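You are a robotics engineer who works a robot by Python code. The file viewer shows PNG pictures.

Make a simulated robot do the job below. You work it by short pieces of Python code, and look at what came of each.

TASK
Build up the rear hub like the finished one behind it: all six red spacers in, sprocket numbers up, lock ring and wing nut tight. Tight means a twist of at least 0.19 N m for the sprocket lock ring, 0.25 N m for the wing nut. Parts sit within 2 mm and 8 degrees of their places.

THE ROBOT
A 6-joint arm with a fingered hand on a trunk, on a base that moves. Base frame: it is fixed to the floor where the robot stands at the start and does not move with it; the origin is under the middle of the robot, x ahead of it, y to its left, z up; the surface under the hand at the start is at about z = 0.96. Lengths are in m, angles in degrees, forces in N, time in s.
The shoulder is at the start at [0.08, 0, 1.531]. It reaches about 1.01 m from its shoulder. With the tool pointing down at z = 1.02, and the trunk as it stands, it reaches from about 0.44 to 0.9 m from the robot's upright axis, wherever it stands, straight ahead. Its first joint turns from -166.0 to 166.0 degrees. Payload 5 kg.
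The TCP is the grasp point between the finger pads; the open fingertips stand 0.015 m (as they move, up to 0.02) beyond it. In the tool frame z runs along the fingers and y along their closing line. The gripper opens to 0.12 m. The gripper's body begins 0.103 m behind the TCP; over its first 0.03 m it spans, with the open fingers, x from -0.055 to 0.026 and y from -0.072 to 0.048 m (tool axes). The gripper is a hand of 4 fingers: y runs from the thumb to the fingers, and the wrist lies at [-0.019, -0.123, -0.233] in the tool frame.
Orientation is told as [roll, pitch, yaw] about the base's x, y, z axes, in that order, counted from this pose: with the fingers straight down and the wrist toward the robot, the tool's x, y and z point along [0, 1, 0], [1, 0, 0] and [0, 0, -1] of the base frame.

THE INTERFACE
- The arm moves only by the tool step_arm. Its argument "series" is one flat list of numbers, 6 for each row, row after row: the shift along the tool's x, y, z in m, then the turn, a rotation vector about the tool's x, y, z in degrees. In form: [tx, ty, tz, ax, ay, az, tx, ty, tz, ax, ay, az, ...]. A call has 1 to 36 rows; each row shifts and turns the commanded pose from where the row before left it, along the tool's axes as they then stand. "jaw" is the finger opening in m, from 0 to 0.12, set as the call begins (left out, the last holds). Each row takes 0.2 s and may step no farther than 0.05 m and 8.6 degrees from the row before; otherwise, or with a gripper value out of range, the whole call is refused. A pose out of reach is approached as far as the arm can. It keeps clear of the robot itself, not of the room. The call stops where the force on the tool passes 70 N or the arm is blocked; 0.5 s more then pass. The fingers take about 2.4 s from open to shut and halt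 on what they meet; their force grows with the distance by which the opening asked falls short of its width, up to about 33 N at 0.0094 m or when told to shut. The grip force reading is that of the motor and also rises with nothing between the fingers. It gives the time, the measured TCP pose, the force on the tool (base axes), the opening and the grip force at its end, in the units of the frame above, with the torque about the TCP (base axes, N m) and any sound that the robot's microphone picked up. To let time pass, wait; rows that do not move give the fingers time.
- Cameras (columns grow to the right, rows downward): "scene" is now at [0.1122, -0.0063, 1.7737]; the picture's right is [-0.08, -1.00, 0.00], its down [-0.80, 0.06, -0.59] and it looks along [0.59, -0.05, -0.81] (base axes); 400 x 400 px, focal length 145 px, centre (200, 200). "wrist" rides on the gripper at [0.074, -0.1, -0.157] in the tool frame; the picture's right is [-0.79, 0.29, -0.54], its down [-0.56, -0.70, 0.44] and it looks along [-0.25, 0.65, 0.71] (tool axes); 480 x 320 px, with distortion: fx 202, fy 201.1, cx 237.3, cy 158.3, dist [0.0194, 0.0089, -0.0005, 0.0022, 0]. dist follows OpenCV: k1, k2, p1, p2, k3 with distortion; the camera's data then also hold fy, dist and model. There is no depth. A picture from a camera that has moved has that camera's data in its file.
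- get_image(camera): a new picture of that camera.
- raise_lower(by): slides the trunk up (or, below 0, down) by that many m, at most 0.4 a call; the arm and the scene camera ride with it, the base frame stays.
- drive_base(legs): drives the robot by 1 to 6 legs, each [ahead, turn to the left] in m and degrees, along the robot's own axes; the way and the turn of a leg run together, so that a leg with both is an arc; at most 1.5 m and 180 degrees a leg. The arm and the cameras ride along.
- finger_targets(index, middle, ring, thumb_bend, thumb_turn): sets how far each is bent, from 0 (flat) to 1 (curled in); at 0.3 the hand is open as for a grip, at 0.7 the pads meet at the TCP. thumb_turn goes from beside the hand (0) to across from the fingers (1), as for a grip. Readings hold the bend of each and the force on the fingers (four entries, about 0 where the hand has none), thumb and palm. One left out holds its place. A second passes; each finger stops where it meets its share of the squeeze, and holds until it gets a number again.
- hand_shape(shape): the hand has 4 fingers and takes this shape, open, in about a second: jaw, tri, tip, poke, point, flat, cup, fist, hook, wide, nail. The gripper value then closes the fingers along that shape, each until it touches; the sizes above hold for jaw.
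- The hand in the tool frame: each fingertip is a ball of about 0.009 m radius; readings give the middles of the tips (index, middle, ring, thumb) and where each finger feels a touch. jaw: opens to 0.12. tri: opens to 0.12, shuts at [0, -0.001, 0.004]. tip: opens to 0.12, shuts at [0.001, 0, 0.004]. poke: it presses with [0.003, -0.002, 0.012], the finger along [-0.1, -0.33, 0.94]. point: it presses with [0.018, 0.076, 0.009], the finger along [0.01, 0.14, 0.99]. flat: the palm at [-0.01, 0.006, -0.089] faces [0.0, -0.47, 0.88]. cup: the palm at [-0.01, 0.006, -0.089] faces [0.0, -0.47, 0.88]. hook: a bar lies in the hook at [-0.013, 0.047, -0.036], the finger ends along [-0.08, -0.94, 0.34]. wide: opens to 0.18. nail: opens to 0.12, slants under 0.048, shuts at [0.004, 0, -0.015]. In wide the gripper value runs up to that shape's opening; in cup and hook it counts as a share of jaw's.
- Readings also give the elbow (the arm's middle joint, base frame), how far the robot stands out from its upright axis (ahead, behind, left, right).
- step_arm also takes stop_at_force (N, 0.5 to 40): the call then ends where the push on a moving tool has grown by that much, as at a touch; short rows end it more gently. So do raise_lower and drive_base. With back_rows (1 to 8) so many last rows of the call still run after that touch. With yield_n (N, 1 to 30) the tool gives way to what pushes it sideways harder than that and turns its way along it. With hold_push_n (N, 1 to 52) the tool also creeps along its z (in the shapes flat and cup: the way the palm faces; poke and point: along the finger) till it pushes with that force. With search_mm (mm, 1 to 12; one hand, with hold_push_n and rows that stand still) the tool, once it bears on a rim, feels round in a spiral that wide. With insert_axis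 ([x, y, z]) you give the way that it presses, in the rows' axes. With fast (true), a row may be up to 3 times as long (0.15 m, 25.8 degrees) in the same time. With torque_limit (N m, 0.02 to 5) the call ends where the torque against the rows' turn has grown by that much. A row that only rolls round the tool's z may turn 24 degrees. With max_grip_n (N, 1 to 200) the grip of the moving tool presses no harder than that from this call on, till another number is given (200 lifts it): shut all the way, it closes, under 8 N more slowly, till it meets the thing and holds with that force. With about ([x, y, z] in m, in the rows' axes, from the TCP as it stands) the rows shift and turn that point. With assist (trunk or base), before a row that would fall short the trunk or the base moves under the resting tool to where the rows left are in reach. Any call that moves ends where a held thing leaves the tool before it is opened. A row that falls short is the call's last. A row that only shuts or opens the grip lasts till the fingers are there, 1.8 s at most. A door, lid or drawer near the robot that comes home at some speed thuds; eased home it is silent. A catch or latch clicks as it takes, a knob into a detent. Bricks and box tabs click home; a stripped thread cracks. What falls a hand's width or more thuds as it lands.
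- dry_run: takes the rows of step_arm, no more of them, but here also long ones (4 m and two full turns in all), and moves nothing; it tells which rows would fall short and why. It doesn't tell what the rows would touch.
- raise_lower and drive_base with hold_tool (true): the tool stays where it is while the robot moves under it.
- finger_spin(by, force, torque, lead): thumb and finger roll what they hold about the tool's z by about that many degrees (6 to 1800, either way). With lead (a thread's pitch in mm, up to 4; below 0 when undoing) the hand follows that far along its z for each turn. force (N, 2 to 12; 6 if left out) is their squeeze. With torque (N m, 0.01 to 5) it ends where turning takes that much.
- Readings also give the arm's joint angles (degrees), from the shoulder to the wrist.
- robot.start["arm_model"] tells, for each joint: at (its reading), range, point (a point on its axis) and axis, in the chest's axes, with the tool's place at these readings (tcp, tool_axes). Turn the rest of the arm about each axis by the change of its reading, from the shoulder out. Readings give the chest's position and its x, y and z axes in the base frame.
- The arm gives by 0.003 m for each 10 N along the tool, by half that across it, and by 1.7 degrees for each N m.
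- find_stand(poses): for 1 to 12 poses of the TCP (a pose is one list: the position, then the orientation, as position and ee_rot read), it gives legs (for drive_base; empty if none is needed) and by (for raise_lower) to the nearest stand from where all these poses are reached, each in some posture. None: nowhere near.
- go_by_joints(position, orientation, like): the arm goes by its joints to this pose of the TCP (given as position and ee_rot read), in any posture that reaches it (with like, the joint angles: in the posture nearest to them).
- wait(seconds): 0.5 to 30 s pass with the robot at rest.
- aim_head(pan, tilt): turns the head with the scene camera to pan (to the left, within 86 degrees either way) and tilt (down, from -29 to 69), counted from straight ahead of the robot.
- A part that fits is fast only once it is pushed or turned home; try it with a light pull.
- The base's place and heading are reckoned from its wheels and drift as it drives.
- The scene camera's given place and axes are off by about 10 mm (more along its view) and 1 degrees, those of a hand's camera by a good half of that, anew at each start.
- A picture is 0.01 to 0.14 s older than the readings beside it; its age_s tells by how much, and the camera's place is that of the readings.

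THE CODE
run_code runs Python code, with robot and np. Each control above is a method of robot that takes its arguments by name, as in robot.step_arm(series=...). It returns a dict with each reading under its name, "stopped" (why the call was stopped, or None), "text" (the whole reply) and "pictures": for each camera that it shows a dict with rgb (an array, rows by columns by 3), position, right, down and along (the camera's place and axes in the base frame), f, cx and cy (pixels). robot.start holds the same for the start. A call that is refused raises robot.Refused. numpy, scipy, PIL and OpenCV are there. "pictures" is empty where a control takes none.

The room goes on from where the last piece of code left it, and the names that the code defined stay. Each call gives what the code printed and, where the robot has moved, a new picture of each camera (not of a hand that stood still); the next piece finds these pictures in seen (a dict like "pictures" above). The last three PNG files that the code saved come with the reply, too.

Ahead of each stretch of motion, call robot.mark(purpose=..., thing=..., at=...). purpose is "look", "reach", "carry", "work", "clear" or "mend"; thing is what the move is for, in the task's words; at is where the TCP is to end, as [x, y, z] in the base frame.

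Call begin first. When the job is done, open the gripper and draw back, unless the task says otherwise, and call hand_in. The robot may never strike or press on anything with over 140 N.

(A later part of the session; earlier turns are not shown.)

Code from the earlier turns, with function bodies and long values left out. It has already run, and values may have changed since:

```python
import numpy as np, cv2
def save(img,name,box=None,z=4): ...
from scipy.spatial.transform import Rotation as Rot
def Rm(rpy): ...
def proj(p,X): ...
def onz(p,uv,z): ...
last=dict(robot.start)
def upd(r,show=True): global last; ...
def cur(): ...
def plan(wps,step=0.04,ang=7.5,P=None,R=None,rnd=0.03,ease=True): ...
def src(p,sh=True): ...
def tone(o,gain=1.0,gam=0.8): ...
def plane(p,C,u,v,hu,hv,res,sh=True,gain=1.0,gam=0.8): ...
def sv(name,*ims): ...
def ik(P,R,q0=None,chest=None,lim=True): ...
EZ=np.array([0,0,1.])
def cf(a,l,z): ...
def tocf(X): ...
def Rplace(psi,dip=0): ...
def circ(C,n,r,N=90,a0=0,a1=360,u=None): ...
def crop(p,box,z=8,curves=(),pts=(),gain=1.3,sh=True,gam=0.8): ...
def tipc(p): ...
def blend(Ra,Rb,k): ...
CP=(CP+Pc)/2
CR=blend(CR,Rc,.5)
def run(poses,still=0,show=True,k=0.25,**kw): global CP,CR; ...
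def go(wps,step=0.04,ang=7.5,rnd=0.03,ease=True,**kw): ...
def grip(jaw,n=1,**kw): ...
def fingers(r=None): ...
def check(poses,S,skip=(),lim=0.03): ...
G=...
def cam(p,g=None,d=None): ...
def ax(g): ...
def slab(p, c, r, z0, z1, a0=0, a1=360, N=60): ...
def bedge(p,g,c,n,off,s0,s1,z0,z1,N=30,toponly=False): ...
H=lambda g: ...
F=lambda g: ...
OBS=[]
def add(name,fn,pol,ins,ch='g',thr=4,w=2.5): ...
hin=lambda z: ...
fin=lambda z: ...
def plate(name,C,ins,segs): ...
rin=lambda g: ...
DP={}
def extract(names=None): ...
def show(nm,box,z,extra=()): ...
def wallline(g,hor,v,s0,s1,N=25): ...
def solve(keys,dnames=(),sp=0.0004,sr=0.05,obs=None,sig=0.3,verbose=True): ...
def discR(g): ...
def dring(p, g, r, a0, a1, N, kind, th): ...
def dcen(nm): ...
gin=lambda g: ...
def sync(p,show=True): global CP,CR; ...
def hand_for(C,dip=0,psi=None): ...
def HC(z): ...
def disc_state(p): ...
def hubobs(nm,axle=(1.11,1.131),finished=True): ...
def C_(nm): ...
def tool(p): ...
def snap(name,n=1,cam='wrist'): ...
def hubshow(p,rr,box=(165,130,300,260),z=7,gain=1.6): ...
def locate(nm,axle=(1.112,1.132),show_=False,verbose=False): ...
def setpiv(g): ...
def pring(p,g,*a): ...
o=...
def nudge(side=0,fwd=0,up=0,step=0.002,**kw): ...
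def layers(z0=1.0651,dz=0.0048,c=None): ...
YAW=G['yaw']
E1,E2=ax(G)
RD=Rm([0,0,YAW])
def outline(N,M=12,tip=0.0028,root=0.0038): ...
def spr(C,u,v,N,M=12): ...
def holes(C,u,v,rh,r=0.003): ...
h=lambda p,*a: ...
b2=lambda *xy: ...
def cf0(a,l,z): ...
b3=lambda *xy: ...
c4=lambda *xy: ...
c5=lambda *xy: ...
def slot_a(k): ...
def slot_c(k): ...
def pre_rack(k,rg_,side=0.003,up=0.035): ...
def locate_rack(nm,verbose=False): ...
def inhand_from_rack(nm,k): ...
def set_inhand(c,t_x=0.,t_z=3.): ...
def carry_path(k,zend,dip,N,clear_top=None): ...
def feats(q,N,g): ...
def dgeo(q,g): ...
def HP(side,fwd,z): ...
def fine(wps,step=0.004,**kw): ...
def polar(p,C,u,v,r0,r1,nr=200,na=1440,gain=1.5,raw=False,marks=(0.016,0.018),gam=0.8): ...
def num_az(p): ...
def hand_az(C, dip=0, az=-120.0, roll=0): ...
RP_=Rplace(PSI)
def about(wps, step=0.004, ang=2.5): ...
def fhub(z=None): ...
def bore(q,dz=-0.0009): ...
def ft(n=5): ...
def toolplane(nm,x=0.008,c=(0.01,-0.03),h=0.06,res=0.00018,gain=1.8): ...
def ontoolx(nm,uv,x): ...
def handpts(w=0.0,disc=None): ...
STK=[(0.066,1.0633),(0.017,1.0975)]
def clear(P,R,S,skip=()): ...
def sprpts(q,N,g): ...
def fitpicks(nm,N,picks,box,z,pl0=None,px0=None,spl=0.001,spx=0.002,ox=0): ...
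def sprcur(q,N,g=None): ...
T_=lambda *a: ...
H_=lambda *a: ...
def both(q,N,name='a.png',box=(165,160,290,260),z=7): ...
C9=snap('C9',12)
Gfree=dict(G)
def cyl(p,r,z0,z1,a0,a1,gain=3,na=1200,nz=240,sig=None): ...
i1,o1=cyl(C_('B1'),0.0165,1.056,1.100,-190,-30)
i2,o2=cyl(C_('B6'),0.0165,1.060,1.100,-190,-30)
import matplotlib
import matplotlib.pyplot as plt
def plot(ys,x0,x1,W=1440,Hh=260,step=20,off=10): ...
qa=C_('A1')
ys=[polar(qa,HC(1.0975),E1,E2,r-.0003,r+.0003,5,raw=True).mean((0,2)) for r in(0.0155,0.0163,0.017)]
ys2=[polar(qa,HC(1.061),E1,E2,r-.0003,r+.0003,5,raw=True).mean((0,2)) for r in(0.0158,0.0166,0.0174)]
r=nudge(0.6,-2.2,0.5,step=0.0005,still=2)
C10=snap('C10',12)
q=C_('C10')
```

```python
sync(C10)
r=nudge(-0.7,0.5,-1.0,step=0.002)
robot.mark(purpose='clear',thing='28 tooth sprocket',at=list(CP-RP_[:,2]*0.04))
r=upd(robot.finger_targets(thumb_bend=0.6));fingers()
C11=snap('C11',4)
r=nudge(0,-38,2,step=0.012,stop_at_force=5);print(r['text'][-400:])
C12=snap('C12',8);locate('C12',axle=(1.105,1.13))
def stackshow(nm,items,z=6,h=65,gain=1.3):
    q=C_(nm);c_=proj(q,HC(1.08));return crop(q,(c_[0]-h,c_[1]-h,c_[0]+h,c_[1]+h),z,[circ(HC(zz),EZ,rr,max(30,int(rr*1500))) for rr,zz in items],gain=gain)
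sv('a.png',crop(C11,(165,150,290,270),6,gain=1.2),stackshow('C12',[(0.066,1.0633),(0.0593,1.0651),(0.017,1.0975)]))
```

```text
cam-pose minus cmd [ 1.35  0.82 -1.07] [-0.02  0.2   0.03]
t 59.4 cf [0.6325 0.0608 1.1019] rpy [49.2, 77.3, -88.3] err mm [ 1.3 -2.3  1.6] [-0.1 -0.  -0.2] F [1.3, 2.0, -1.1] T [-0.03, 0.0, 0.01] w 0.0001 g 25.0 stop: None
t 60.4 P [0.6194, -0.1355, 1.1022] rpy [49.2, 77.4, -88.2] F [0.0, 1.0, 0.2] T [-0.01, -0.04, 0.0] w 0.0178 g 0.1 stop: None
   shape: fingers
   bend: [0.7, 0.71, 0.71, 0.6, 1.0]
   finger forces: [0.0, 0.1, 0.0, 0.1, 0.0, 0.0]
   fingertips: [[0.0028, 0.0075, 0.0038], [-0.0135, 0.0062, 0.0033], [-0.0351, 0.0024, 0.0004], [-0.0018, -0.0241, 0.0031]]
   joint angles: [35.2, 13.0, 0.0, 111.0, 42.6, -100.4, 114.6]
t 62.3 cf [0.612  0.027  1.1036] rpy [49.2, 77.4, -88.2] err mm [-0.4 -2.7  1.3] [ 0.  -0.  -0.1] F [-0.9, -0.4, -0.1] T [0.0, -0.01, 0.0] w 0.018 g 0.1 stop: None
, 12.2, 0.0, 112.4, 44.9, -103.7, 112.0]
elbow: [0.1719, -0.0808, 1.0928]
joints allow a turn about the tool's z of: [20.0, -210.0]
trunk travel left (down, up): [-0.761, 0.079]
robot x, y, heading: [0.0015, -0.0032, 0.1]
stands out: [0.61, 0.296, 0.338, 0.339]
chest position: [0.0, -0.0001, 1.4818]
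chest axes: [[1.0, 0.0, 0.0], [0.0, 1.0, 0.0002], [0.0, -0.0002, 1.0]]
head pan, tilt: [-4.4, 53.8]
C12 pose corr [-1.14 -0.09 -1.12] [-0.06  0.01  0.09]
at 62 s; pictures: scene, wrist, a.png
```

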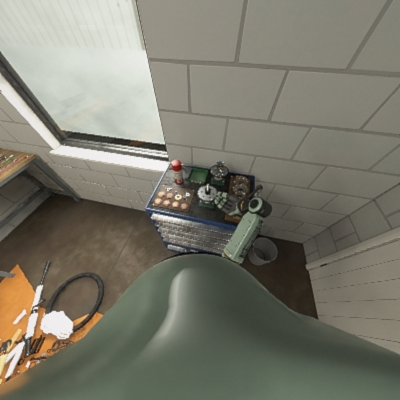

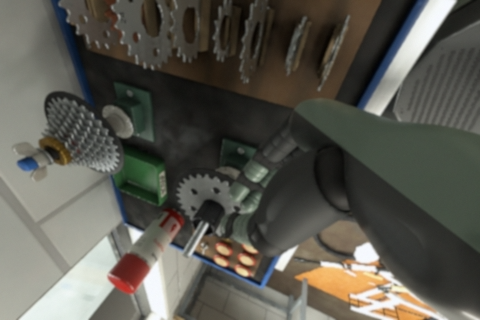

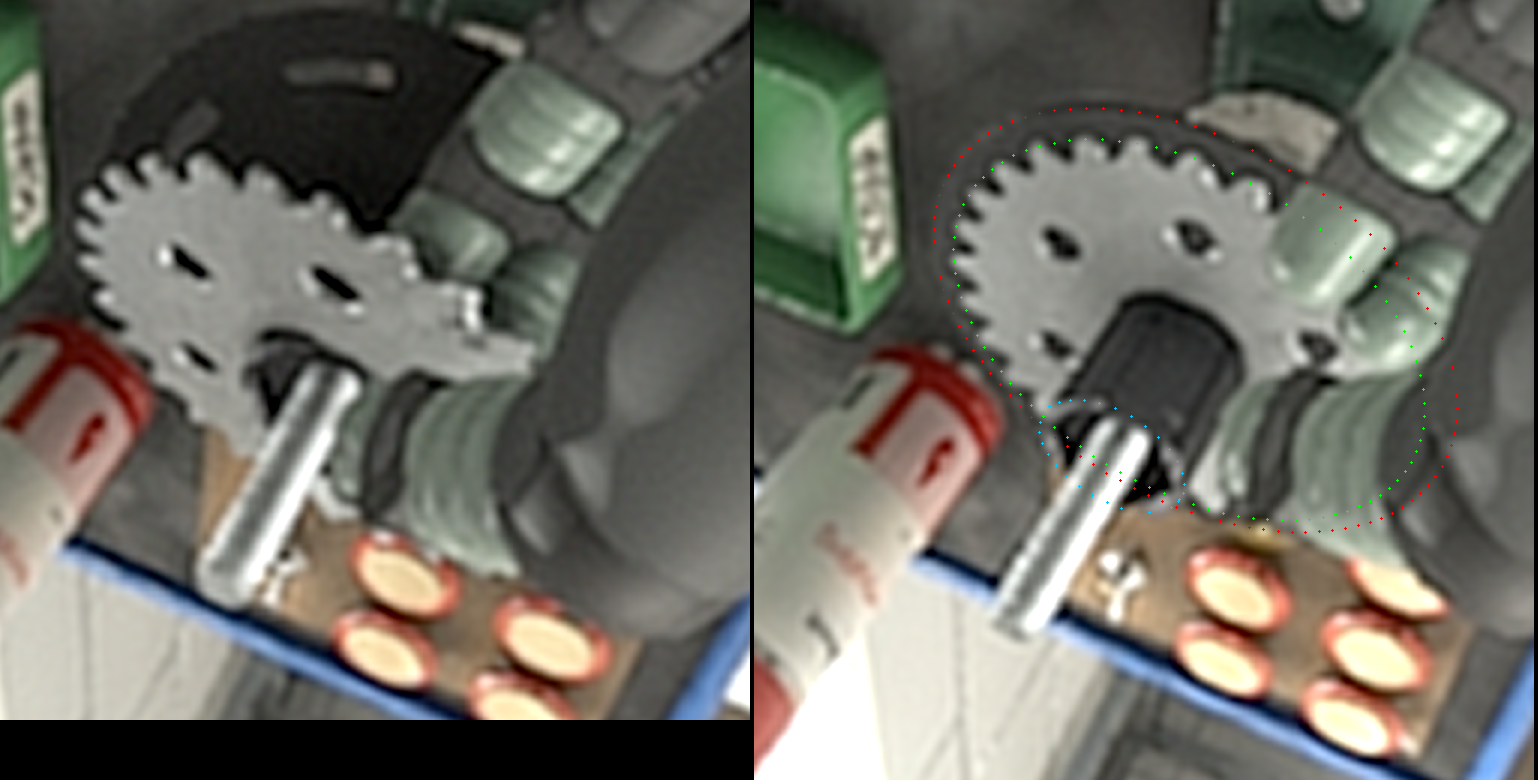

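```python
ims=[plane(C_(nm),cf(0.645,0.32,0.985),-E2,-E1,0.13,0.11,0.00035,gain=1.1) for nm in('W0','C12')]
sv('a.png',*ims)
ims=[plane(C_(nm),cf(0.645,0.32,0.985),-E2,-E1,0.13,0.11,0.00035,gain=1.0) for nm in('B6','C8')]
sv('b.png',*ims)
```

```text
at 62 s; pictures: a.png, b.png
```

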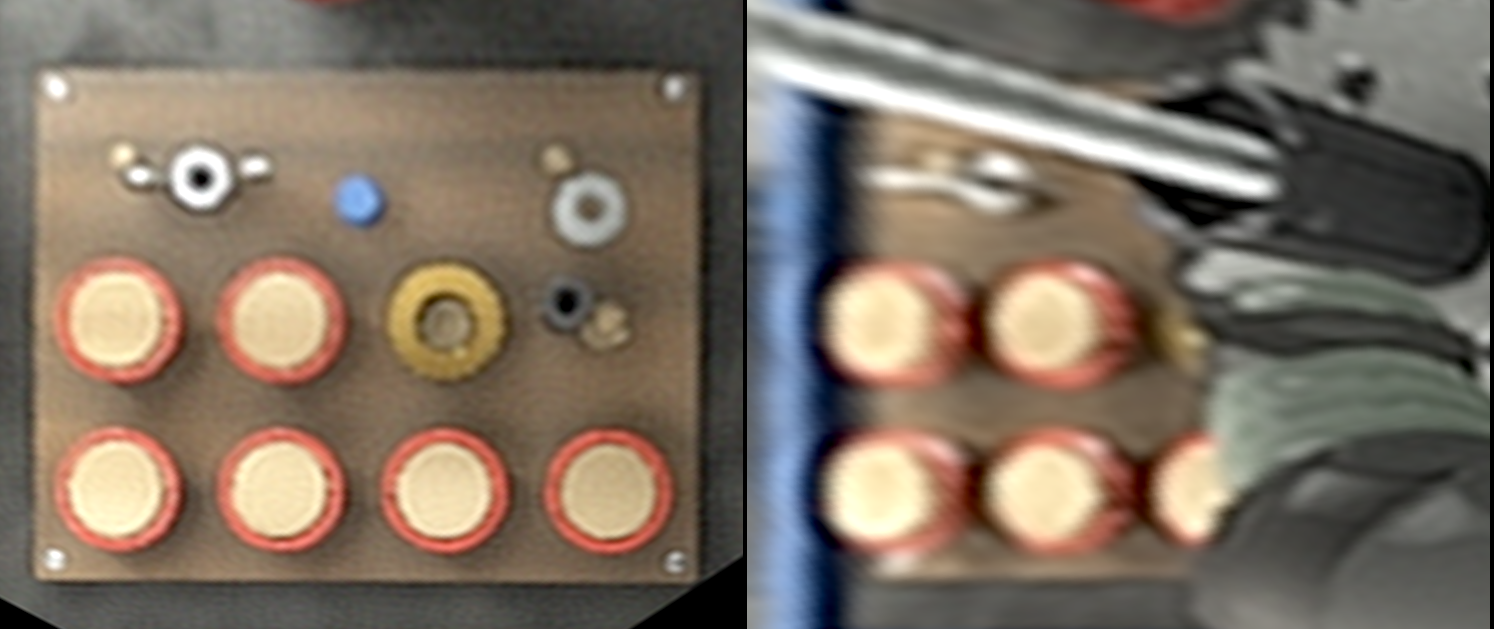

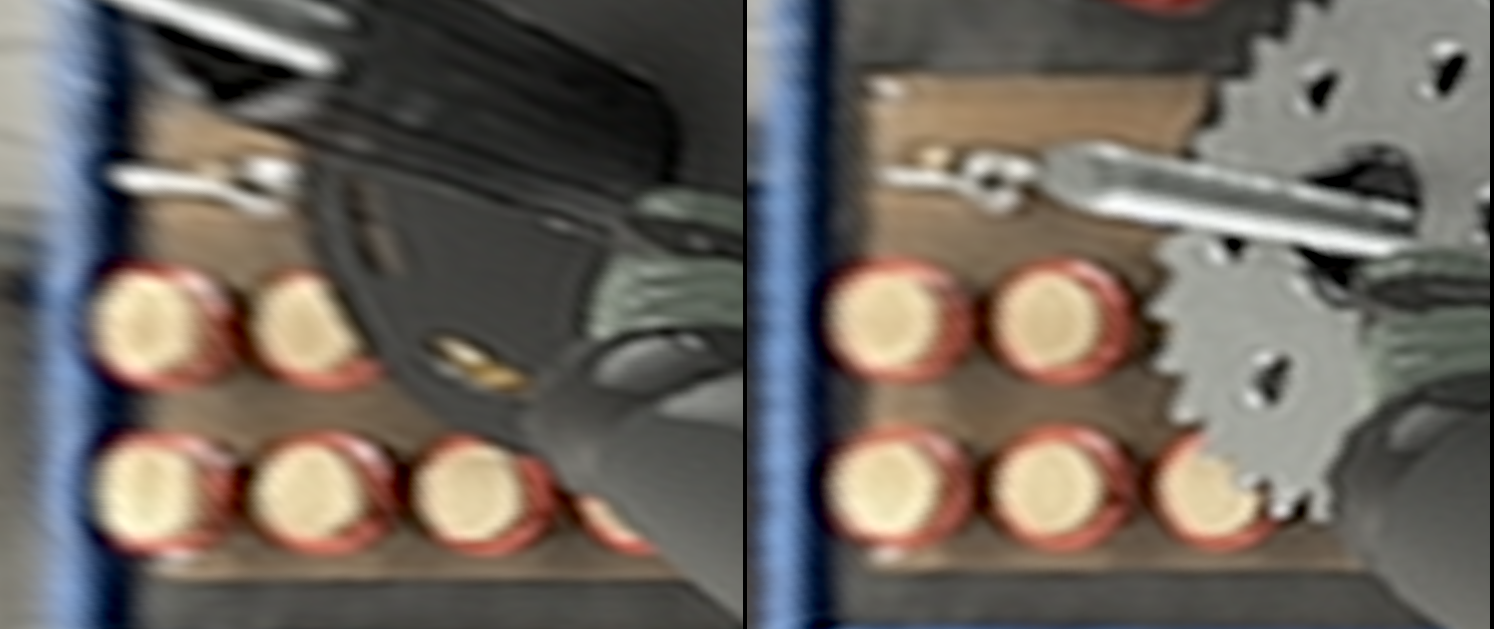

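```python
wp=lambda x,y:proj(C_('W0'),cf(0.645+0.11-y*0.00035,0.32+0.13-x*0.00035,0.985))
SP={}
for i,(x,y) in enumerate([(608,490),(445,490),(282,490),(119,490),(282,320),(119,320)]):
    X=onz(C_('W0'),wp(x,y),0.978);SP[i]=X;print(i,tocf(X))
for n,(x,y),z in [('lock',(447,321),0.985),('sleeve',(567,303),0.98),('washer',(589,209),0.965),('cap',(359,200),0.975),('wing',(201,178),0.975),('peg1',(122,155),.975),('peg2',(555,158),.975),('peg3',(605,325),.975)]:
    print(n,tocf(onz(C_('W0'),wp(x,y),z)))
RS=Rm([0,0,YAW-45])
STK[:]=[(0.066,1.0633),(0.0595,1.0651),(0.017,1.0975)]
sync(C12)
Tpre=SP[0]*[1,1,0]+EZ*1.045
poses=plan([(CP+EZ*0.065-RP_[:,2]*0.01,blend(CR,RS,0.15)),(cf(0.555,0.14,1.185),blend(CR,RS,0.6)),(Tpre+EZ*0.06,RS),(Tpre,RS)],0.04,8,P=CP,R=CR)
check(poses,handpts(0.05))
for i in(3,5): print(ik(SP[i]+EZ*0.005,RS,q0=[-20,30,0,80,-30,-70,30]))
```

```text
0 [0.5839 0.2366 0.978 ]
1 [0.5839 0.2944 0.978 ]
2 [0.5839 0.3523 0.978 ]
3 [0.5839 0.4101 0.978 ]
4 [0.6442 0.3523 0.978 ]
5 [0.6442 0.4101 0.978 ]
lock [0.6427 0.2935 0.985 ]
sleeve [0.6499 0.2512 0.98  ]
washer [0.687  0.2423 0.965 ]
cap [0.6876 0.3252 0.975 ]
wing [0.6955 0.3816 0.975 ]
peg1 [0.7037 0.4098 0.975 ]
peg2 [0.7026 0.2552 0.975 ]
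peg3 [0.643  0.2374 0.975 ]
cam-pose minus cmd [-1.65 -2.11  0.94] [ 0.1  -0.09 -0.04]
rows 16 near: {'stack': (0.003, 15)} ik err 53.8 q end [ -17.   23.    0.  101.  -39. -111.   61.] max dq [ 7.  4.  0.  7. 10.  7.  6.]
(array([ -30.6166,   36.5472,    0.    ,   66.3431,  -37.938 , -102.3101,   84.8487]), np.float64(8.047137341943409e-13))
(array([-26.665 ,  44.5119,   0.    ,  51.5257, -37.1275, -94.5016,  85.9398]), np.float64(1.1104611371752766e-12))
at 62 s; pictures: none, as the robot has not moved
```

```python
for dz in(0,0.04,0.075):
    ch=np.array(last['chest position'])+[0,0,dz];print('trunk',dz)
    for yw in(-45,0,45):
        R=Rm([0,0,YAW+yw]);o=[]
        for P in(SP[0]+EZ*.005,SP[0]+EZ*.15,SP[5]+EZ*.005,HC(1.09),HC(1.17)):
            q,e=ik(P,R,q0=[-10,30,0,80,0,-70,0],chest=ch);o.append((int(q[3]),int(q[5]),int(q[6]),round(e)))
        print('  yaw',yw,o)
    o=[]
    for P,R in[(slot_c(8)+EZ*.04,RD),(slot_c(1)+EZ*.03,RD),(slot_c(1)+EZ*.15,RD)]:
        q,e=ik(P,R,q0=[20,30,0,80,0,-70,0],chest=ch);o.append((int(q[3]),int(q[5]),int(q[6]),round(e)))
    for dip,z in((10,1.16),(10,1.1),(22,1.16),(22,1.11),(35,1.12)):
        R=Rplace(60,dip);q,e=ik(HC(z)-R[:,2]*.03,R,q0=[35,10,0,110,40,-100,115],chest=ch);o.append((int(q[3]),int(q[5]),int(q[6]),round(e)))
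    print('  rack/place',o)
```

```text
trunk 0
  yaw -45 [(95, -103, 67, 0), (108, -114, 53, 16), (51, -94, 85, 0), (104, -107, 45, 0), (108, -114, 38, 6)]
  yaw 0 [(107, -84, 23, 0), (119, -106, 16, 0), (76, -78, 38, 0), (112, -96, 5, 0), (116, -108, 4, 0)]
  yaw 45 [(104, -84, -26, 0), (116, -106, -19, 0), (78, -72, -15, 0), (103, -101, -35, 0), (107, -111, -29, 0)]
  rack/place [(60, -70, -12, 0), (117, -91, -16, 0), (125, -111, -11, 0), (112, -112, 131, 0), (108, -105, 124, 0), (115, -114, 132, 22), (110, -114, 128, 5), (114, -114, 128, 38)]
trunk 0.04
  yaw -45 [(90, -98, 71, 0), (104, -114, 56, 2), (43, -88, 90, 0), (101, -102, 48, 0), (106, -112, 42, 0)]
  yaw 0 [(103, -78, 25, 0), (117, -100, 18, 0), (71, -72, 40, 0), (109, -90, 5, 0), (114, -102, 4, 0)]
  yaw 45 [(99, -78, -28, 0), (113, -100, -21, 0), (72, -66, -16, 0), (100, -96, -37, 0), (105, -106, -32, 0)]
  rack/place [(55, -64, -13, 0), (113, -85, -17, 0), (123, -104, -13, 0), (110, -108, 126, 0), (104, -101, 120, 0), (111, -114, 129, 9), (107, -111, 125, 0), (109, -114, 126, 23)]
trunk 0.075
  yaw -45 [(85, -94, 74, 0), (101, -111, 60, 0), (32, -82, 95, 0), (98, -98, 51, 0), (104, -108, 45, 0)]
  yaw 0 [(98, -72, 26, 0), (114, -95, 20, 0), (65, -67, 43, 0), (106, -85, 6, 0), (112, -97, 5, 0)]
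  yaw 45 [(95, -73, -30, 0), (111, -95, -23, 0), (67, -60, -17, 0), (97, -91, -40, 0), (103, -102, -34, 0)]
  rack/place [(49, -58, -14, 0), (109, -79, -18, 0), (121, -99, -14, 0), (107, -104, 123, 0), (100, -97, 116, 0), (108, -113, 126, 0), (104, -107, 122, 0), (105, -114, 125, 9)]
at 62 s; pictures: none, as the robot has not moved
```

```python
robot.mark(purpose='reach',thing='red spacer 1',at=list(SP[0]+EZ*0.005))
r=upd(robot.raise_lower(by=0.075));CP,CR=cur()
RS=RD
Tpre=SP[0]*[1,1,0]+EZ*1.04
poses=plan([(cf(0.56,0.13,1.2),blend(CR,RS,0.55)),(cf(0.575,0.225,1.12),blend(CR,RS,0.92)),(Tpre,RS)],0.04,8,P=CP,R=CR)
check(poses,handpts(0.08))
```

```text
t 63.8 P [0.591, -0.1619, 1.1786] rpy [49.2, 77.4, -88.3] F [-0.7, 0.6, -0.3] T [0.03, -0.01, 0.01] w 0.018 g 0.1 stop: None
rows 18 near: {'hub': (0.014, 12), 'board': (0.026, 17), 'stack': (0.017, 16)} ik err 4.2 q end [ -9.  10.   0. 106. -16. -82.  24.] max dq [4. 2. 0. 5. 5. 7. 6.]
at 64 s; pictures: scene, wrist
```

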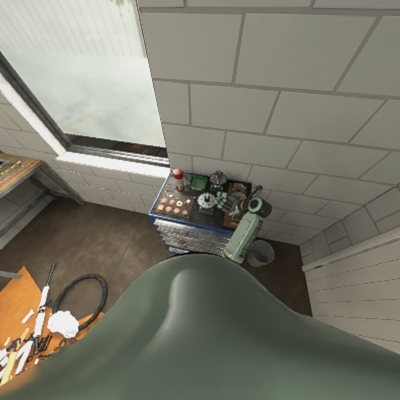

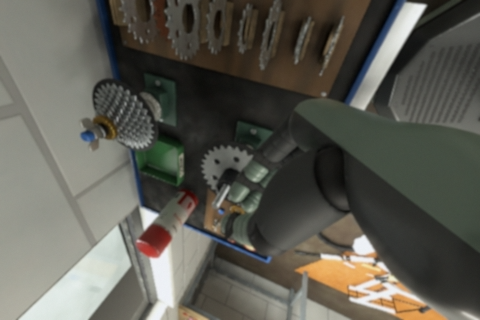

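```python
D0=snap('D0',6)
Tpre=SP[0]*[1,1,0]+EZ*1.035
poses=plan([(cf(0.565,0.13,1.178),blend(CR,RS,0.55)),(cf(0.572,0.228,1.12),blend(CR,RS,0.92)),(Tpre,RS)],0.04,8,P=CP,R=CR)
check(poses,handpts(0.06))
r=run(poses,jaw=0.06)
r=upd(robot.hand_shape(shape='tip'));print(r['text'])
D1=snap('D1',8)
save(D1['rgb'],'a.png',None,3)
sv('b.png',plane(C_('D1'),cf(0.645,0.30,0.978),-E2,-E1,0.13,0.11,0.00022,gain=1.1))
```

```text
rows 19 near: {'hub': (0.017, 12), 'board': (0.021, 18), 'stack': (0.018, 17)} ik err 0.0 q end [ -9.   9.   0. 105. -16. -81.  24.] max dq [4. 2. 0. 5. 4. 7. 6.]
t 68.0 cf [0.5829 0.2361 1.0351] rpy [-0.1, -0.2, -17.6] err mm [-1.1 -0.1  0.1] [-0.2 -0.2  0.2] F [-0.3, 0.0, 0.3] T [0.0, -0.01, 0.02] w 0.059 g 0.1 stop: None
t 68.9 P [0.6271, 0.0466, 1.035] rpy [0.0, -0.2, -17.7] F [-0.6, -0.1, 0.2] T [0.0, 0.02, -0.02] w 0.1093 g 0.1 stop: None
clock: 68.9
position: [0.6271, 0.0466, 1.035]
ee_rot: [0.0, -0.2, -17.7]
ft_force: [-0.6, -0.1, 0.2]
ft_torque: [0.0, 0.02, -0.02]
width: 0.1093
gripper_force: 0.1
shape: tip
bend: [0.31, 0.92, 0.92, 0.34, 0.98]
finger forces: [0.1, 0.0, 0.0, 0.0, 0.0, 0.1]
fingertips: [[0.0005, 0.0678, 0.0026], [-0.0119, -0.0045, -0.0528], [-0.033, -0.0103, -0.0599], [-0.0001, -0.0684, 0.0021]]
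joint angles: [-8.9, 9.1, 0.0, 105.5, -16.0, -80.8, 24.3]
elbow: [0.1807, 0.0131, 1.1626]
trunk travel left (down, up): [-0.836, 0.004]
robot x, y, heading: [0.0015, -0.0032, 0.1]
stands out: [0.704, 0.296, 0.338, 0.338]
chest position: [-0.0001, 0.0013, 1.5572]
chest axes: [[1.0, 0.0, 0.0], [0.0, 1.0, 0.0], [0.0, 0.0, 1.0]]
head pan, tilt: [-4.4, 53.8]
at 69 s; pictures: scene, wrist, a.png, b.png
```

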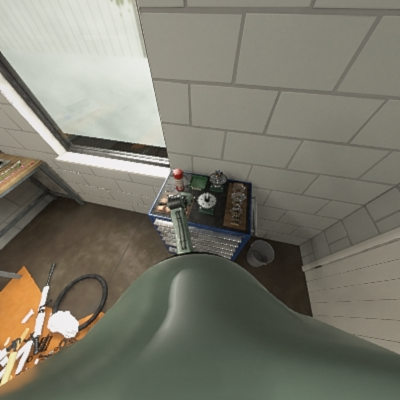

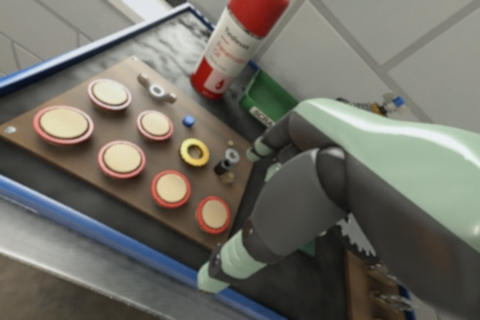

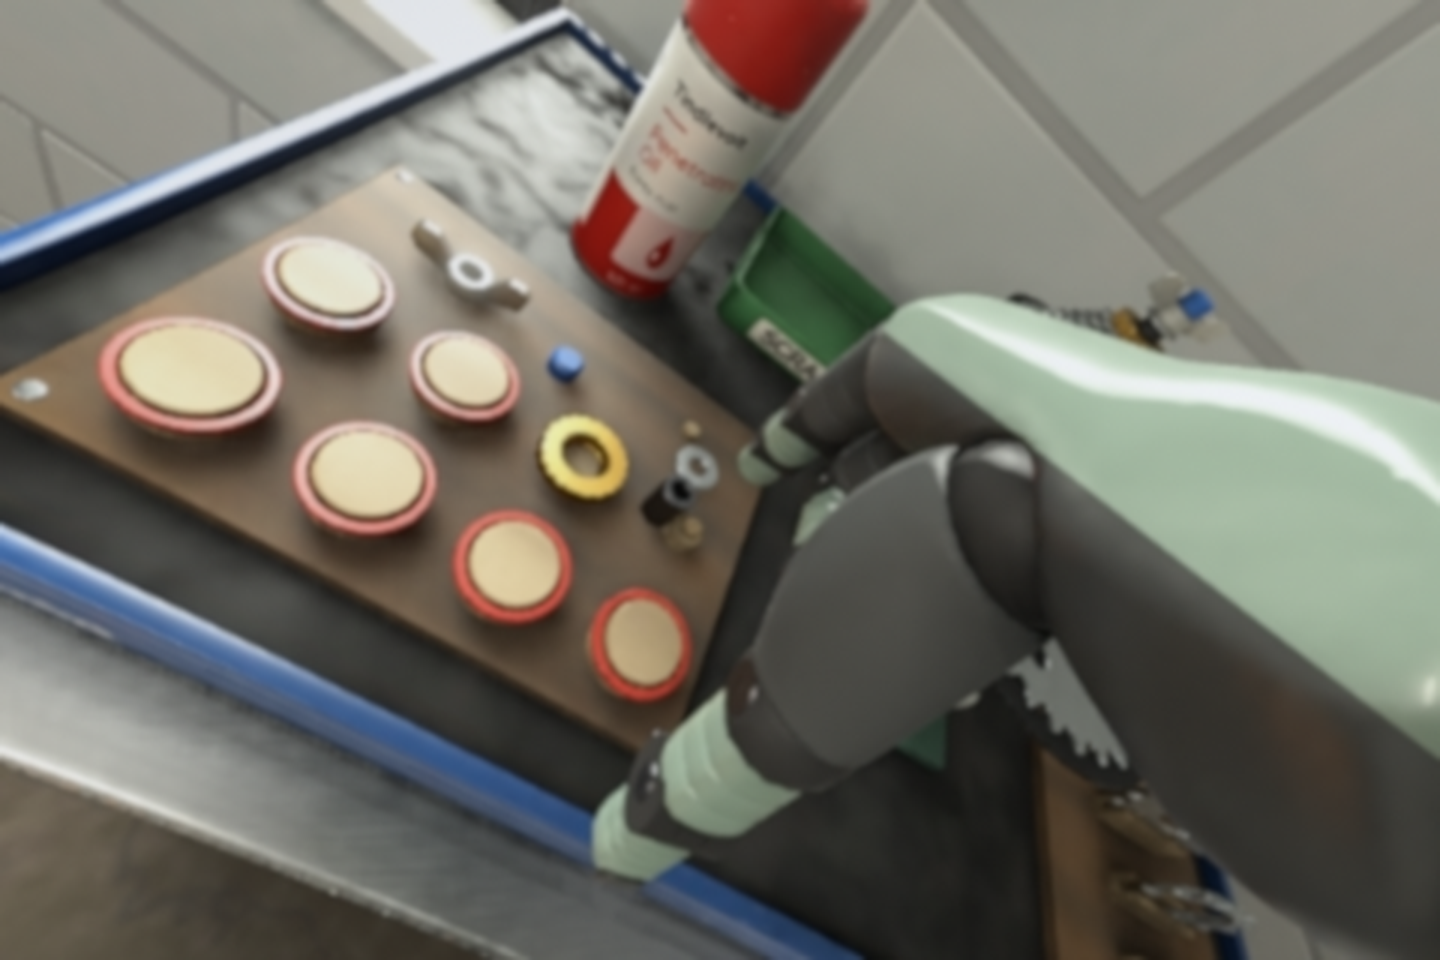

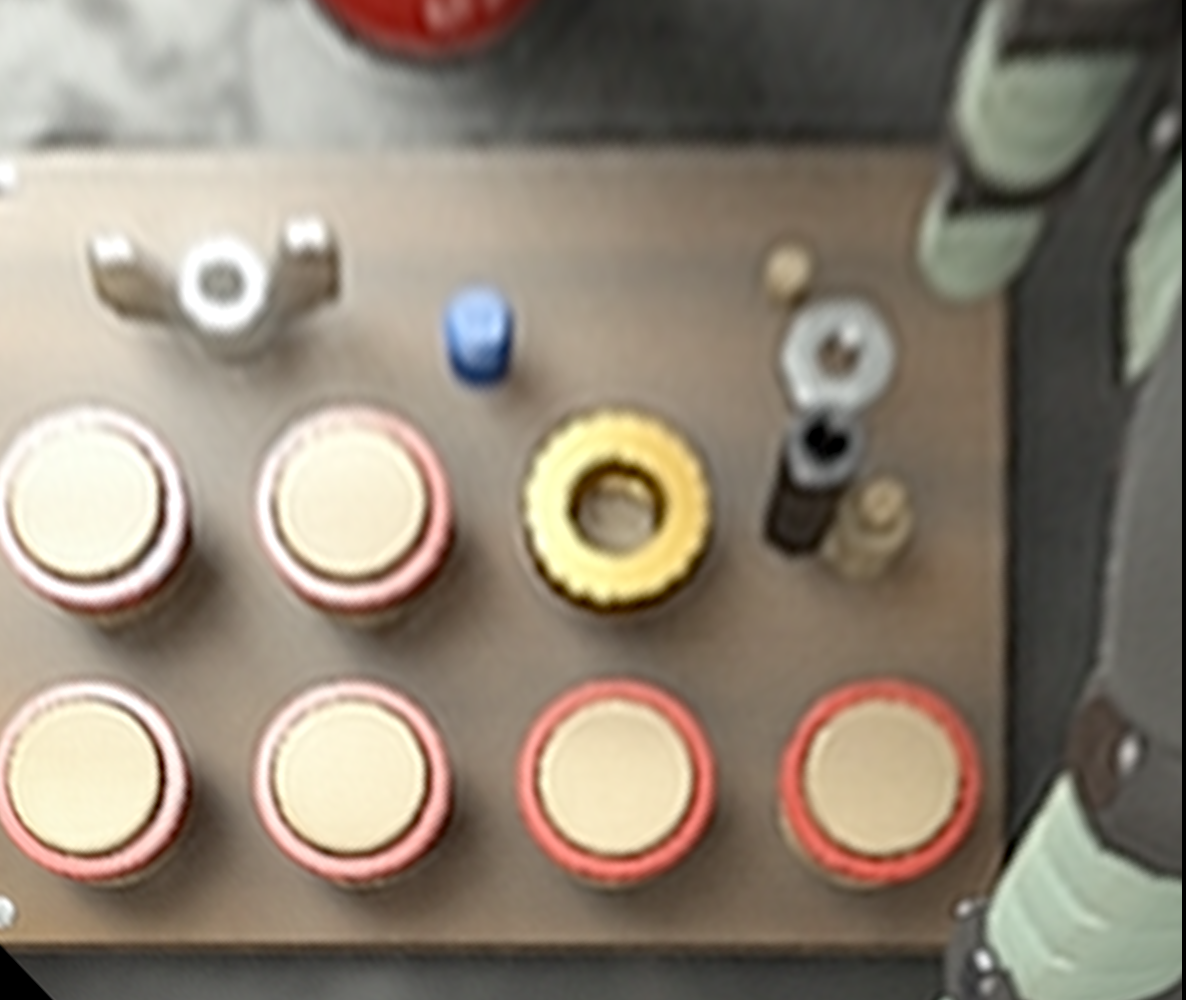

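```python
G.update(sa=0.5837,sl=0.2364,sda=0.060,sdl=0.0579,sz=0.9785,sr=0.022,sth=0.003,spz=0.981,spr=0.0168)
IDX={0:(0,0),1:(0,1),2:(0,2),3:(0,3),4:(1,2),5:(1,3)}
def spc(g,i):
    a,l=IDX[i];e1,e2=ax(g);return (e1*(g['sa']+a*g['sda'])+e2*(g['sl']+l*g['sdl']))[:2]
OBS.clear()
for nm,ids in(('W0',range(6)),('D1',range(6)),('C8',(2,3,4,5)),('D0',())):
    for i in ids:
        add(nm,lambda p,g,i=i:slab(p,spc(g,i),g['sr'],g['sz']-g['sth'],g['sz'],95,265,30),-1,lambda g,i=i:np.r_[spc(g,i),0.978],'g' if nm=='D1' and i>1 else 'red',3,2)
        if nm!='C8':
            add(nm,lambda p,g,i=i:slab(p,spc(g,i),g['sr'],g['sz']-g['sth'],g['sz'],-80,80,30),-1,lambda g,i=i:np.r_[spc(g,i),0.978],'red',3,2)
        add(nm,lambda p,g,i=i:circ(np.r_[spc(g,i),g['spz']],EZ,g['spr'],40),-1,lambda g,i=i:np.r_[spc(g,i),0.981],lambda im:im[...,1],4,2)
for it in range(2):
    extract();solve(['sa','sl','sda','sdl','sz','sr','sth','spz','spr'],['D1'],sp=0.0007,sr=0.08,verbose=it==1)
sv('a.png',show('D1',(20,60,250,250),6))
```

```text
cost 71.7 sa=0.5837(0.0001) sl=0.2364(0.0002) sda=0.0601(0.0002) sdl=0.0581(0.0001) sz=0.9792(0.0003) sr=0.0217(0.0001) sth=0.0021(0.0005) spz=0.9809(0.0003) spr=0.0163(0.0001)
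D1 [-0.16 -0.17  1.45] [ 0.055 -0.081 -0.024]
[('W0', -0.13, 0.26), ('W0', -0.31, 0.13), ('W0', 0.06, 0.31), ('W0', -0.09, 0.19), ('W0', -0.21, 0.18), ('W0', -0.04, 0.21), ('W0', -0.18, 0.16), ('W0', -0.12, 0.2), ('W0', -0.14, 0.27), ('W0', -0.08, 0.3), ('W0', -0.22, 0.23), ('W0', 0.07, 0.36), ('W0', -0.28, 0.08), ('W0', -0.31, 0.23), ('W0', -0.02, 0.18), ('W0', -0.2, 0.2), ('W0', -0.32, 0.24), ('W0', 0.06, 0.29), ('D1', -0.08, 0.2), ('D1', 0.38, 0.27), ('D1', -0.25, 0.16), ('D1', -0.0, 0.13), ('D1', 0.28, 0.16), ('D1', -0.14, 0.22), ('D1', 0.33, 0.28), ('D1', 0.3, 0.29), ('D1', 0.17, 0.21), ('D1', 0.37, 0.37), ('D1', 0.26, 0.34), ('D1', 0.08, 0.31), ('D1', 0.02, 0.36), ('D1', -0.03, 0.34), ('D1', 0.43, 0.73), ('D1', 0.06, 0.48), ('D1', -0.56, 0.33), ('D1', 0.44, 0.63), ('C8', -0.03, 0.25), ('C8', -0.13, 0.34), ('C8', -0.58, 0.45), ('C8', -0.26, 0.32), ('C8', 0.01, 0.25), ('C8', -0.17, 0.32), ('C8', -0.53, 0.28), ('C8', -0.46, 0.3)]
at 69 s; pictures: a.png
```

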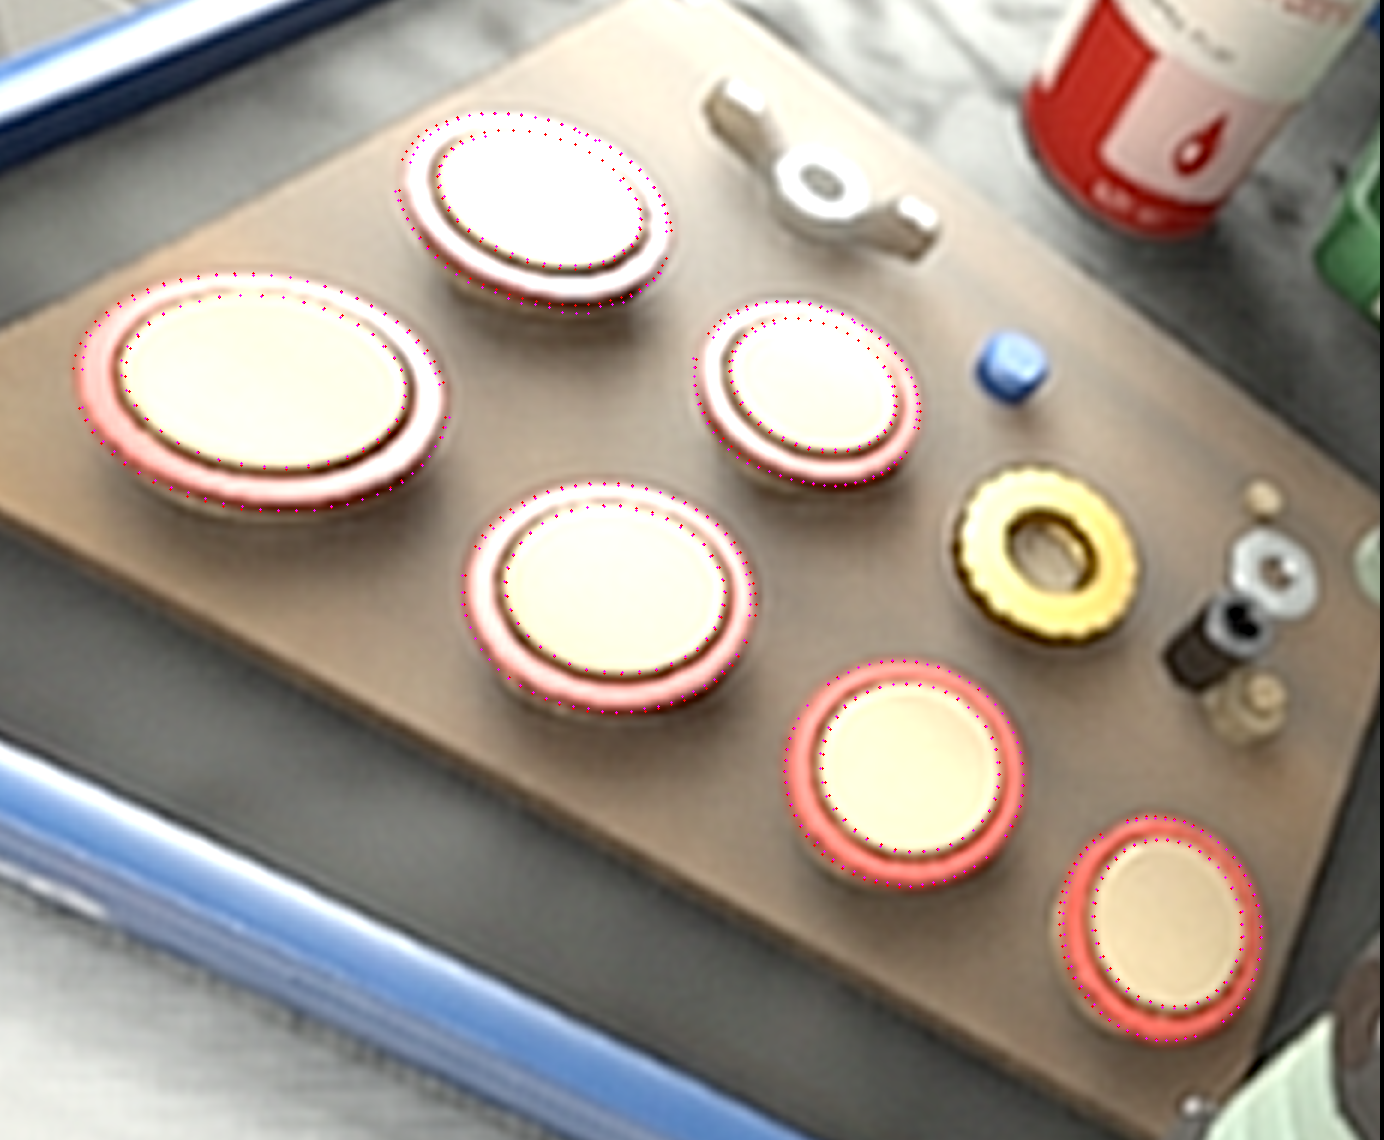

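```python
def SPC(i): return np.r_[spc(G,i),0.978]
sync(D1)
T=SPC(0)+EZ*0.005
r=go([(T+EZ*0.025,RS)],step=0.008,jaw=0.056,still=2);fingers()
r=go([(T,RS)],step=0.01,stop_at_force=3);fingers()
D2=snap('D2',6)
def locate_board(nm,ids):
    OBS.clear()
    for i in ids:
        add(nm,lambda p,g,i=i:circ(np.r_[spc(g,i),g['spz']],EZ,g['spr'],40),-1,lambda g,i=i:np.r_[spc(g,i),0.981],lambda im:im[...,1],4,2)
    for it in range(2):
        extract();solve([],[nm],sp=0.0007,sr=0.08,verbose=False)
    print(nm,'pose corr',(DP[nm][:3]*1000).round(2),DP[nm][3:].round(2))
locate_board('D2',range(6))
P,R=tool(D2);print('ring in tool',(R.T@(SPC(0)-P)*1000).round(1))
sv('a.png',crop(C_('D2'),(180,140,300,260),7,[circ(SPC(0)+EZ*.0012,EZ,0.0217,60)]+tipc(D2),gain=1.0))
```

```text
cam-pose minus cmd [-2.78  0.47  0.35] [-0.01 -0.07  0.04]
t 70.8 cf [0.5845 0.2348 1.0067] rpy [0.0, -0.1, -17.7] err mm [ 0.3 -1.7 -1.3] [-0.  -0.1  0.1] F [0.9, -0.6, 0.2] T [-0.05, -0.01, 0.02] w 0.0581 g 0.1 stop: None
   bend: [0.51, 0.93, 0.95, 0.5, 1.0]
   finger forces: [0.0, 0.0, 0.0, 0.0, 0.0, 0.1]
   fingertips: [[-0.0007, 0.0364, 0.0048], [-0.0107, -0.0042, -0.0561], [-0.0329, -0.008, -0.0663], [0.0008, -0.0381, 0.0035]]
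   joint angles: [-8.6, 8.4, 0.0, 101.5, -16.0, -76.3, 25.4]
t 72.3 cf [0.5861 0.2359 0.9831] rpy [0.0, -0.1, -17.7] err mm [ 2.2 -1.2  0.1] [-0.  -0.1  0.1] F [0.7, -0.5, -1.3] T [0.01, 0.0, 0.0] w 0.0578 g 0.2 stop: None
   bend: [0.51, 0.93, 0.95, 0.5, 1.0]
   finger forces: [0.1, 0.1, 0.0, 0.0, 0.0, 0.0]
   fingertips: [[-0.0007, 0.0364, 0.0048], [-0.0107, -0.0042, -0.0561], [-0.0329, -0.008, -0.0663], [0.0008, -0.0381, 0.0035]]
   joint angles: [-8.6, 7.8, 0.0, 98.2, -16.3, -72.5, 26.5]
D2 pose corr [-0.1  -0.14 -0.25] [0.01 0.02 0.02]
ring in tool [ 0.9 -1.2  4.9]
at 72 s; pictures: scene, wrist, a.png
```

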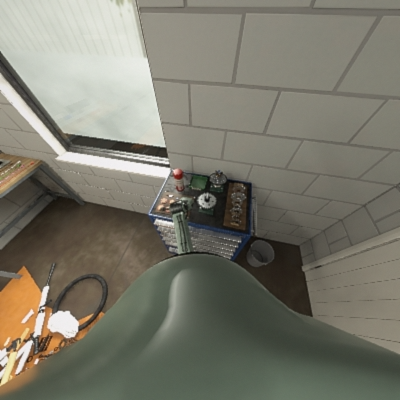

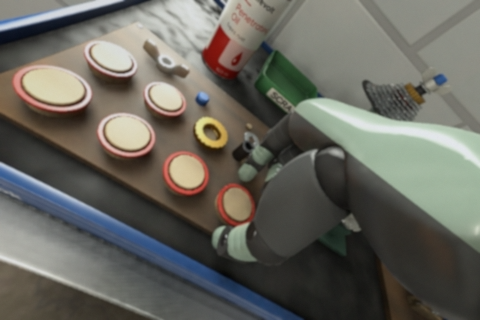

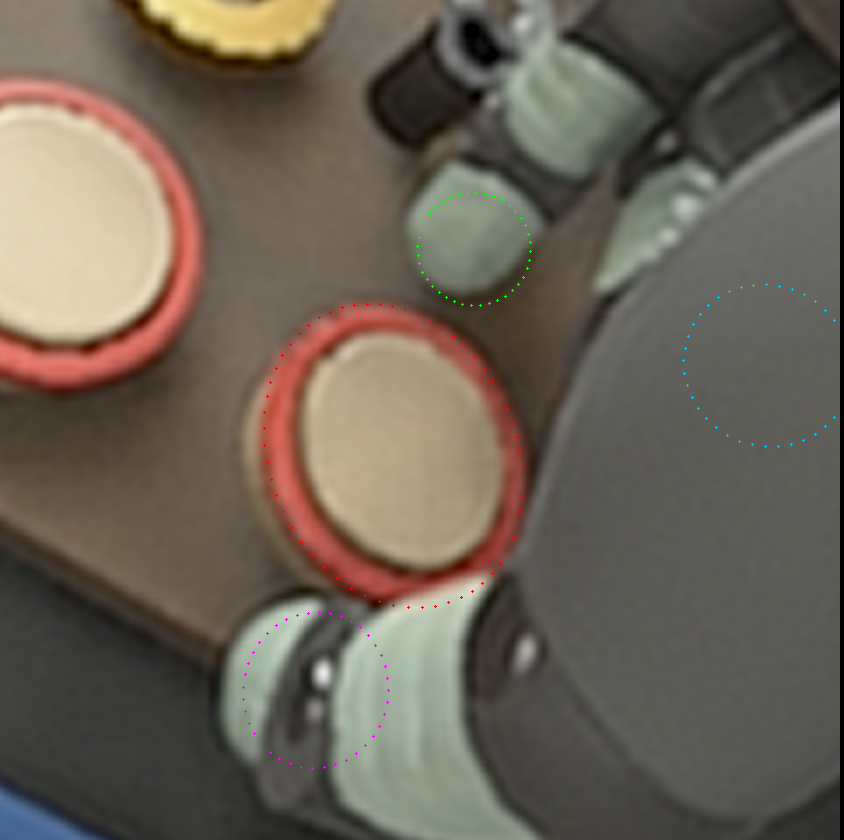

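```python
sync(D2)
r=grip(0.0,max_grip_n=10);fingers()
D3=snap('D3',6);locate_board('D3',range(1,6))
P,R=tool(D3);print('ring in tool',(R.T@(SPC(0)-P)*1000).round(1))
sv('a.png',crop(C_('D3'),(180,140,300,260),7,[circ(SPC(0)+EZ*.0012,EZ,0.0217,60)]+tipc(D3),gain=1.0))
```

```text
cam-pose minus cmd [ 0.32 -0.92 -0.15] [-0.07 -0.05  0.05]
t 73.8 cf [0.5861 0.236  0.9836] rpy [0.0, -0.1, -17.7] err mm [1.3 0.1 0.7] [ 0. -0.  0.] F [-0.1, 0.2, 0.4] T [-0.06, -0.01, -0.04] w 0.0368 g 9.6 stop: None
   bend: [0.58, 0.94, 0.96, 0.56, 1.0]
   finger forces: [4.9, 0.1, 0.0, 0.1, 4.7, 0.1]
   fingertips: [[0.0003, 0.0243, 0.0053], [-0.0106, -0.0044, -0.0571], [-0.0332, -0.0082, -0.0667], [-0.0004, -0.0304, 0.004]]
   touch: [[0.0001, 0.0198, 0.0068], -, -, [-0.0008, -0.0241, 0.0037]]
   joint angles: [-8.6, 7.8, 0.0, 98.2, -16.4, -72.5, 26.5]
D3 pose corr [-0.06 -0.11 -0.15] [0.   0.02 0.02]
ring in tool [ 0.9 -1.2  5.4]
at 74 s; pictures: scene, wrist, a.png
```

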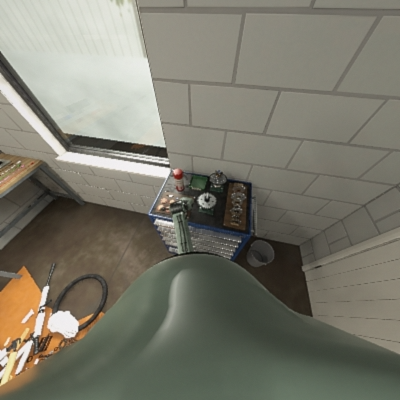

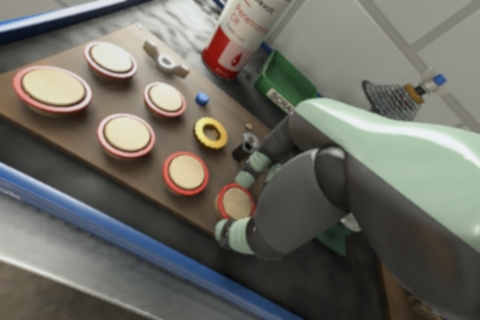

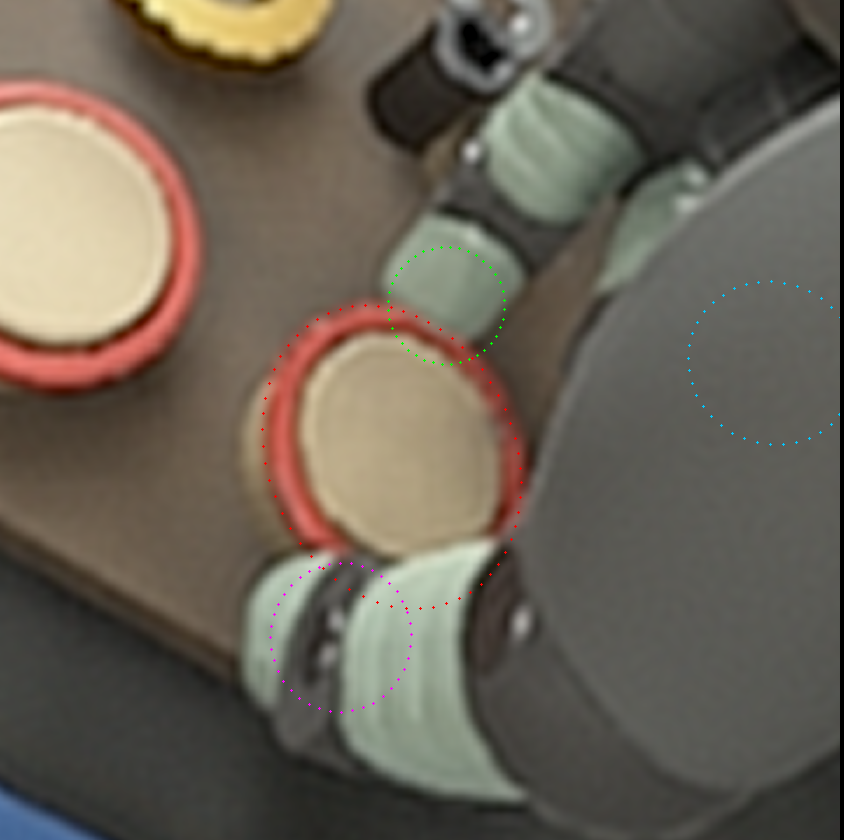

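```python
def tippts(w):
    S=handpts(w);S=np.vstack([S[:16]-[0.008,0,0,0],S[48:]])
    ex=[(x,y,z,.0095) for x in(-0.012,-0.034) for y,z in((-0.005,-0.057),(0.012,-0.046),(0.036,-0.052),(0.038,-0.08))]
    return np.vstack([S,ex])
G.update(rx=0.0005,ry=-0.0012,rz=0.0054,t_rx=0.,t_ry=0.)
def ring_for(C,R=None):
    R=RD if R is None else R
    return np.array(C)-R@np.array([G['rx'],G['ry'],G['rz']]),R
sync(D3)
def spacer_carry(zend=1.107):
    poses=plan([(CP+EZ*0.016,CR)],0.008,P=CP,R=CR,ease=False)
    P1,_=ring_for(HC(1.158));a=poses[-1][0];d=(P1-a)*[1,1,0];d/=np.linalg.norm(d)
    poses+=plan([(a+EZ*0.09,blend(CR,RD,0.2)),(P1-d*0.07+EZ*0.004,blend(CR,RD,0.85)),(P1,RD)],0.035,8,P=a,R=CR,rnd=0.025)
    n=len(poses)
    poses+=plan([ring_for(HC(zend))],0.017,P=P1,R=RD)
    return poses,n
poses,n=spacer_carry()
check(poses[:n],np.vstack([tippts(0.04),np.c_[circ([0,0,0.005],EZ,0.021,12),np.full(12,.002)]]),skip=('board','table'))
robot.mark(purpose='carry',thing='red spacer 1',at=list(ring_for(HC(1.09))[0]))
r=run(poses);fingers()
D4=snap('D4',10)
def ringc(q,g,r,a0=0,a1=360,N=60,dz=0):
    P,R=tool(q);Dm=R@Rot.from_rotvec(np.radians([g['t_rx'],g['t_ry'],0])).as_matrix();c=P+R@np.array([g['rx'],g['ry'],g['rz']]);t=np.radians(np.linspace(a0,a1,N))
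    return c+r*(np.cos(t)[:,None]*Dm[:,0]+np.sin(t)[:,None]*Dm[:,1])+Dm[:,2]*dz
q=C_('D4')
save(D4['rgb'],'a.png',None,3)
sv('b.png',crop(q,(160,150,300,280),8,[ringc(q,G,0.0217,dz=-.0013),fhub()[::3],circ(HC(1.0651),EZ,0.0593,120),circ(HC(1.0633),EZ,0.066,120),circ(HC(1.137),EZ,0.005,20)],gain=1.2))
```

```text
cam-pose minus cmd [0.02 0.01 0.49] [-0.01 -0.07 -0.  ]
rows 12 near: {'hub': (0.026, 11), 'stack': (0.027, 0)} ik err 0.0 q end [ 11.  21.   0. 112.  -4. -96.   5.] max dq [4. 2. 0. 4. 3. 5. 3.]
t 77.5 cf [0.6531 0.1053 1.1116] rpy [-0.2, 0.3, -17.8] err mm [ 1.7  2.1 -0.8] [-0.1  0.3  0. ] F [-0.8, 1.3, -0.3] T [-0.01, -0.04, 0.0] w 0.0336 g 10.1 stop: None
   bend: [0.59, 1.0, 1.0, 0.57, 1.0]
   finger forces: [9.7, 0.0, 0.0, 0.0, 9.6, 0.0]
   fingertips: [[0.0003, 0.0243, 0.0053], [-0.0116, -0.003, -0.0692], [-0.0332, -0.0039, -0.0767], [-0.0004, -0.0304, 0.004]]
   touch: [[-0.0009, 0.0184, 0.005], -, -, [-0.0013, -0.0219, 0.0052]]
   joint angles: [10.2, 17.5, 0.0, 107.7, -4.6, -88.8, 6.1]
at 77 s; pictures: scene, wrist, a.png, b.png
```

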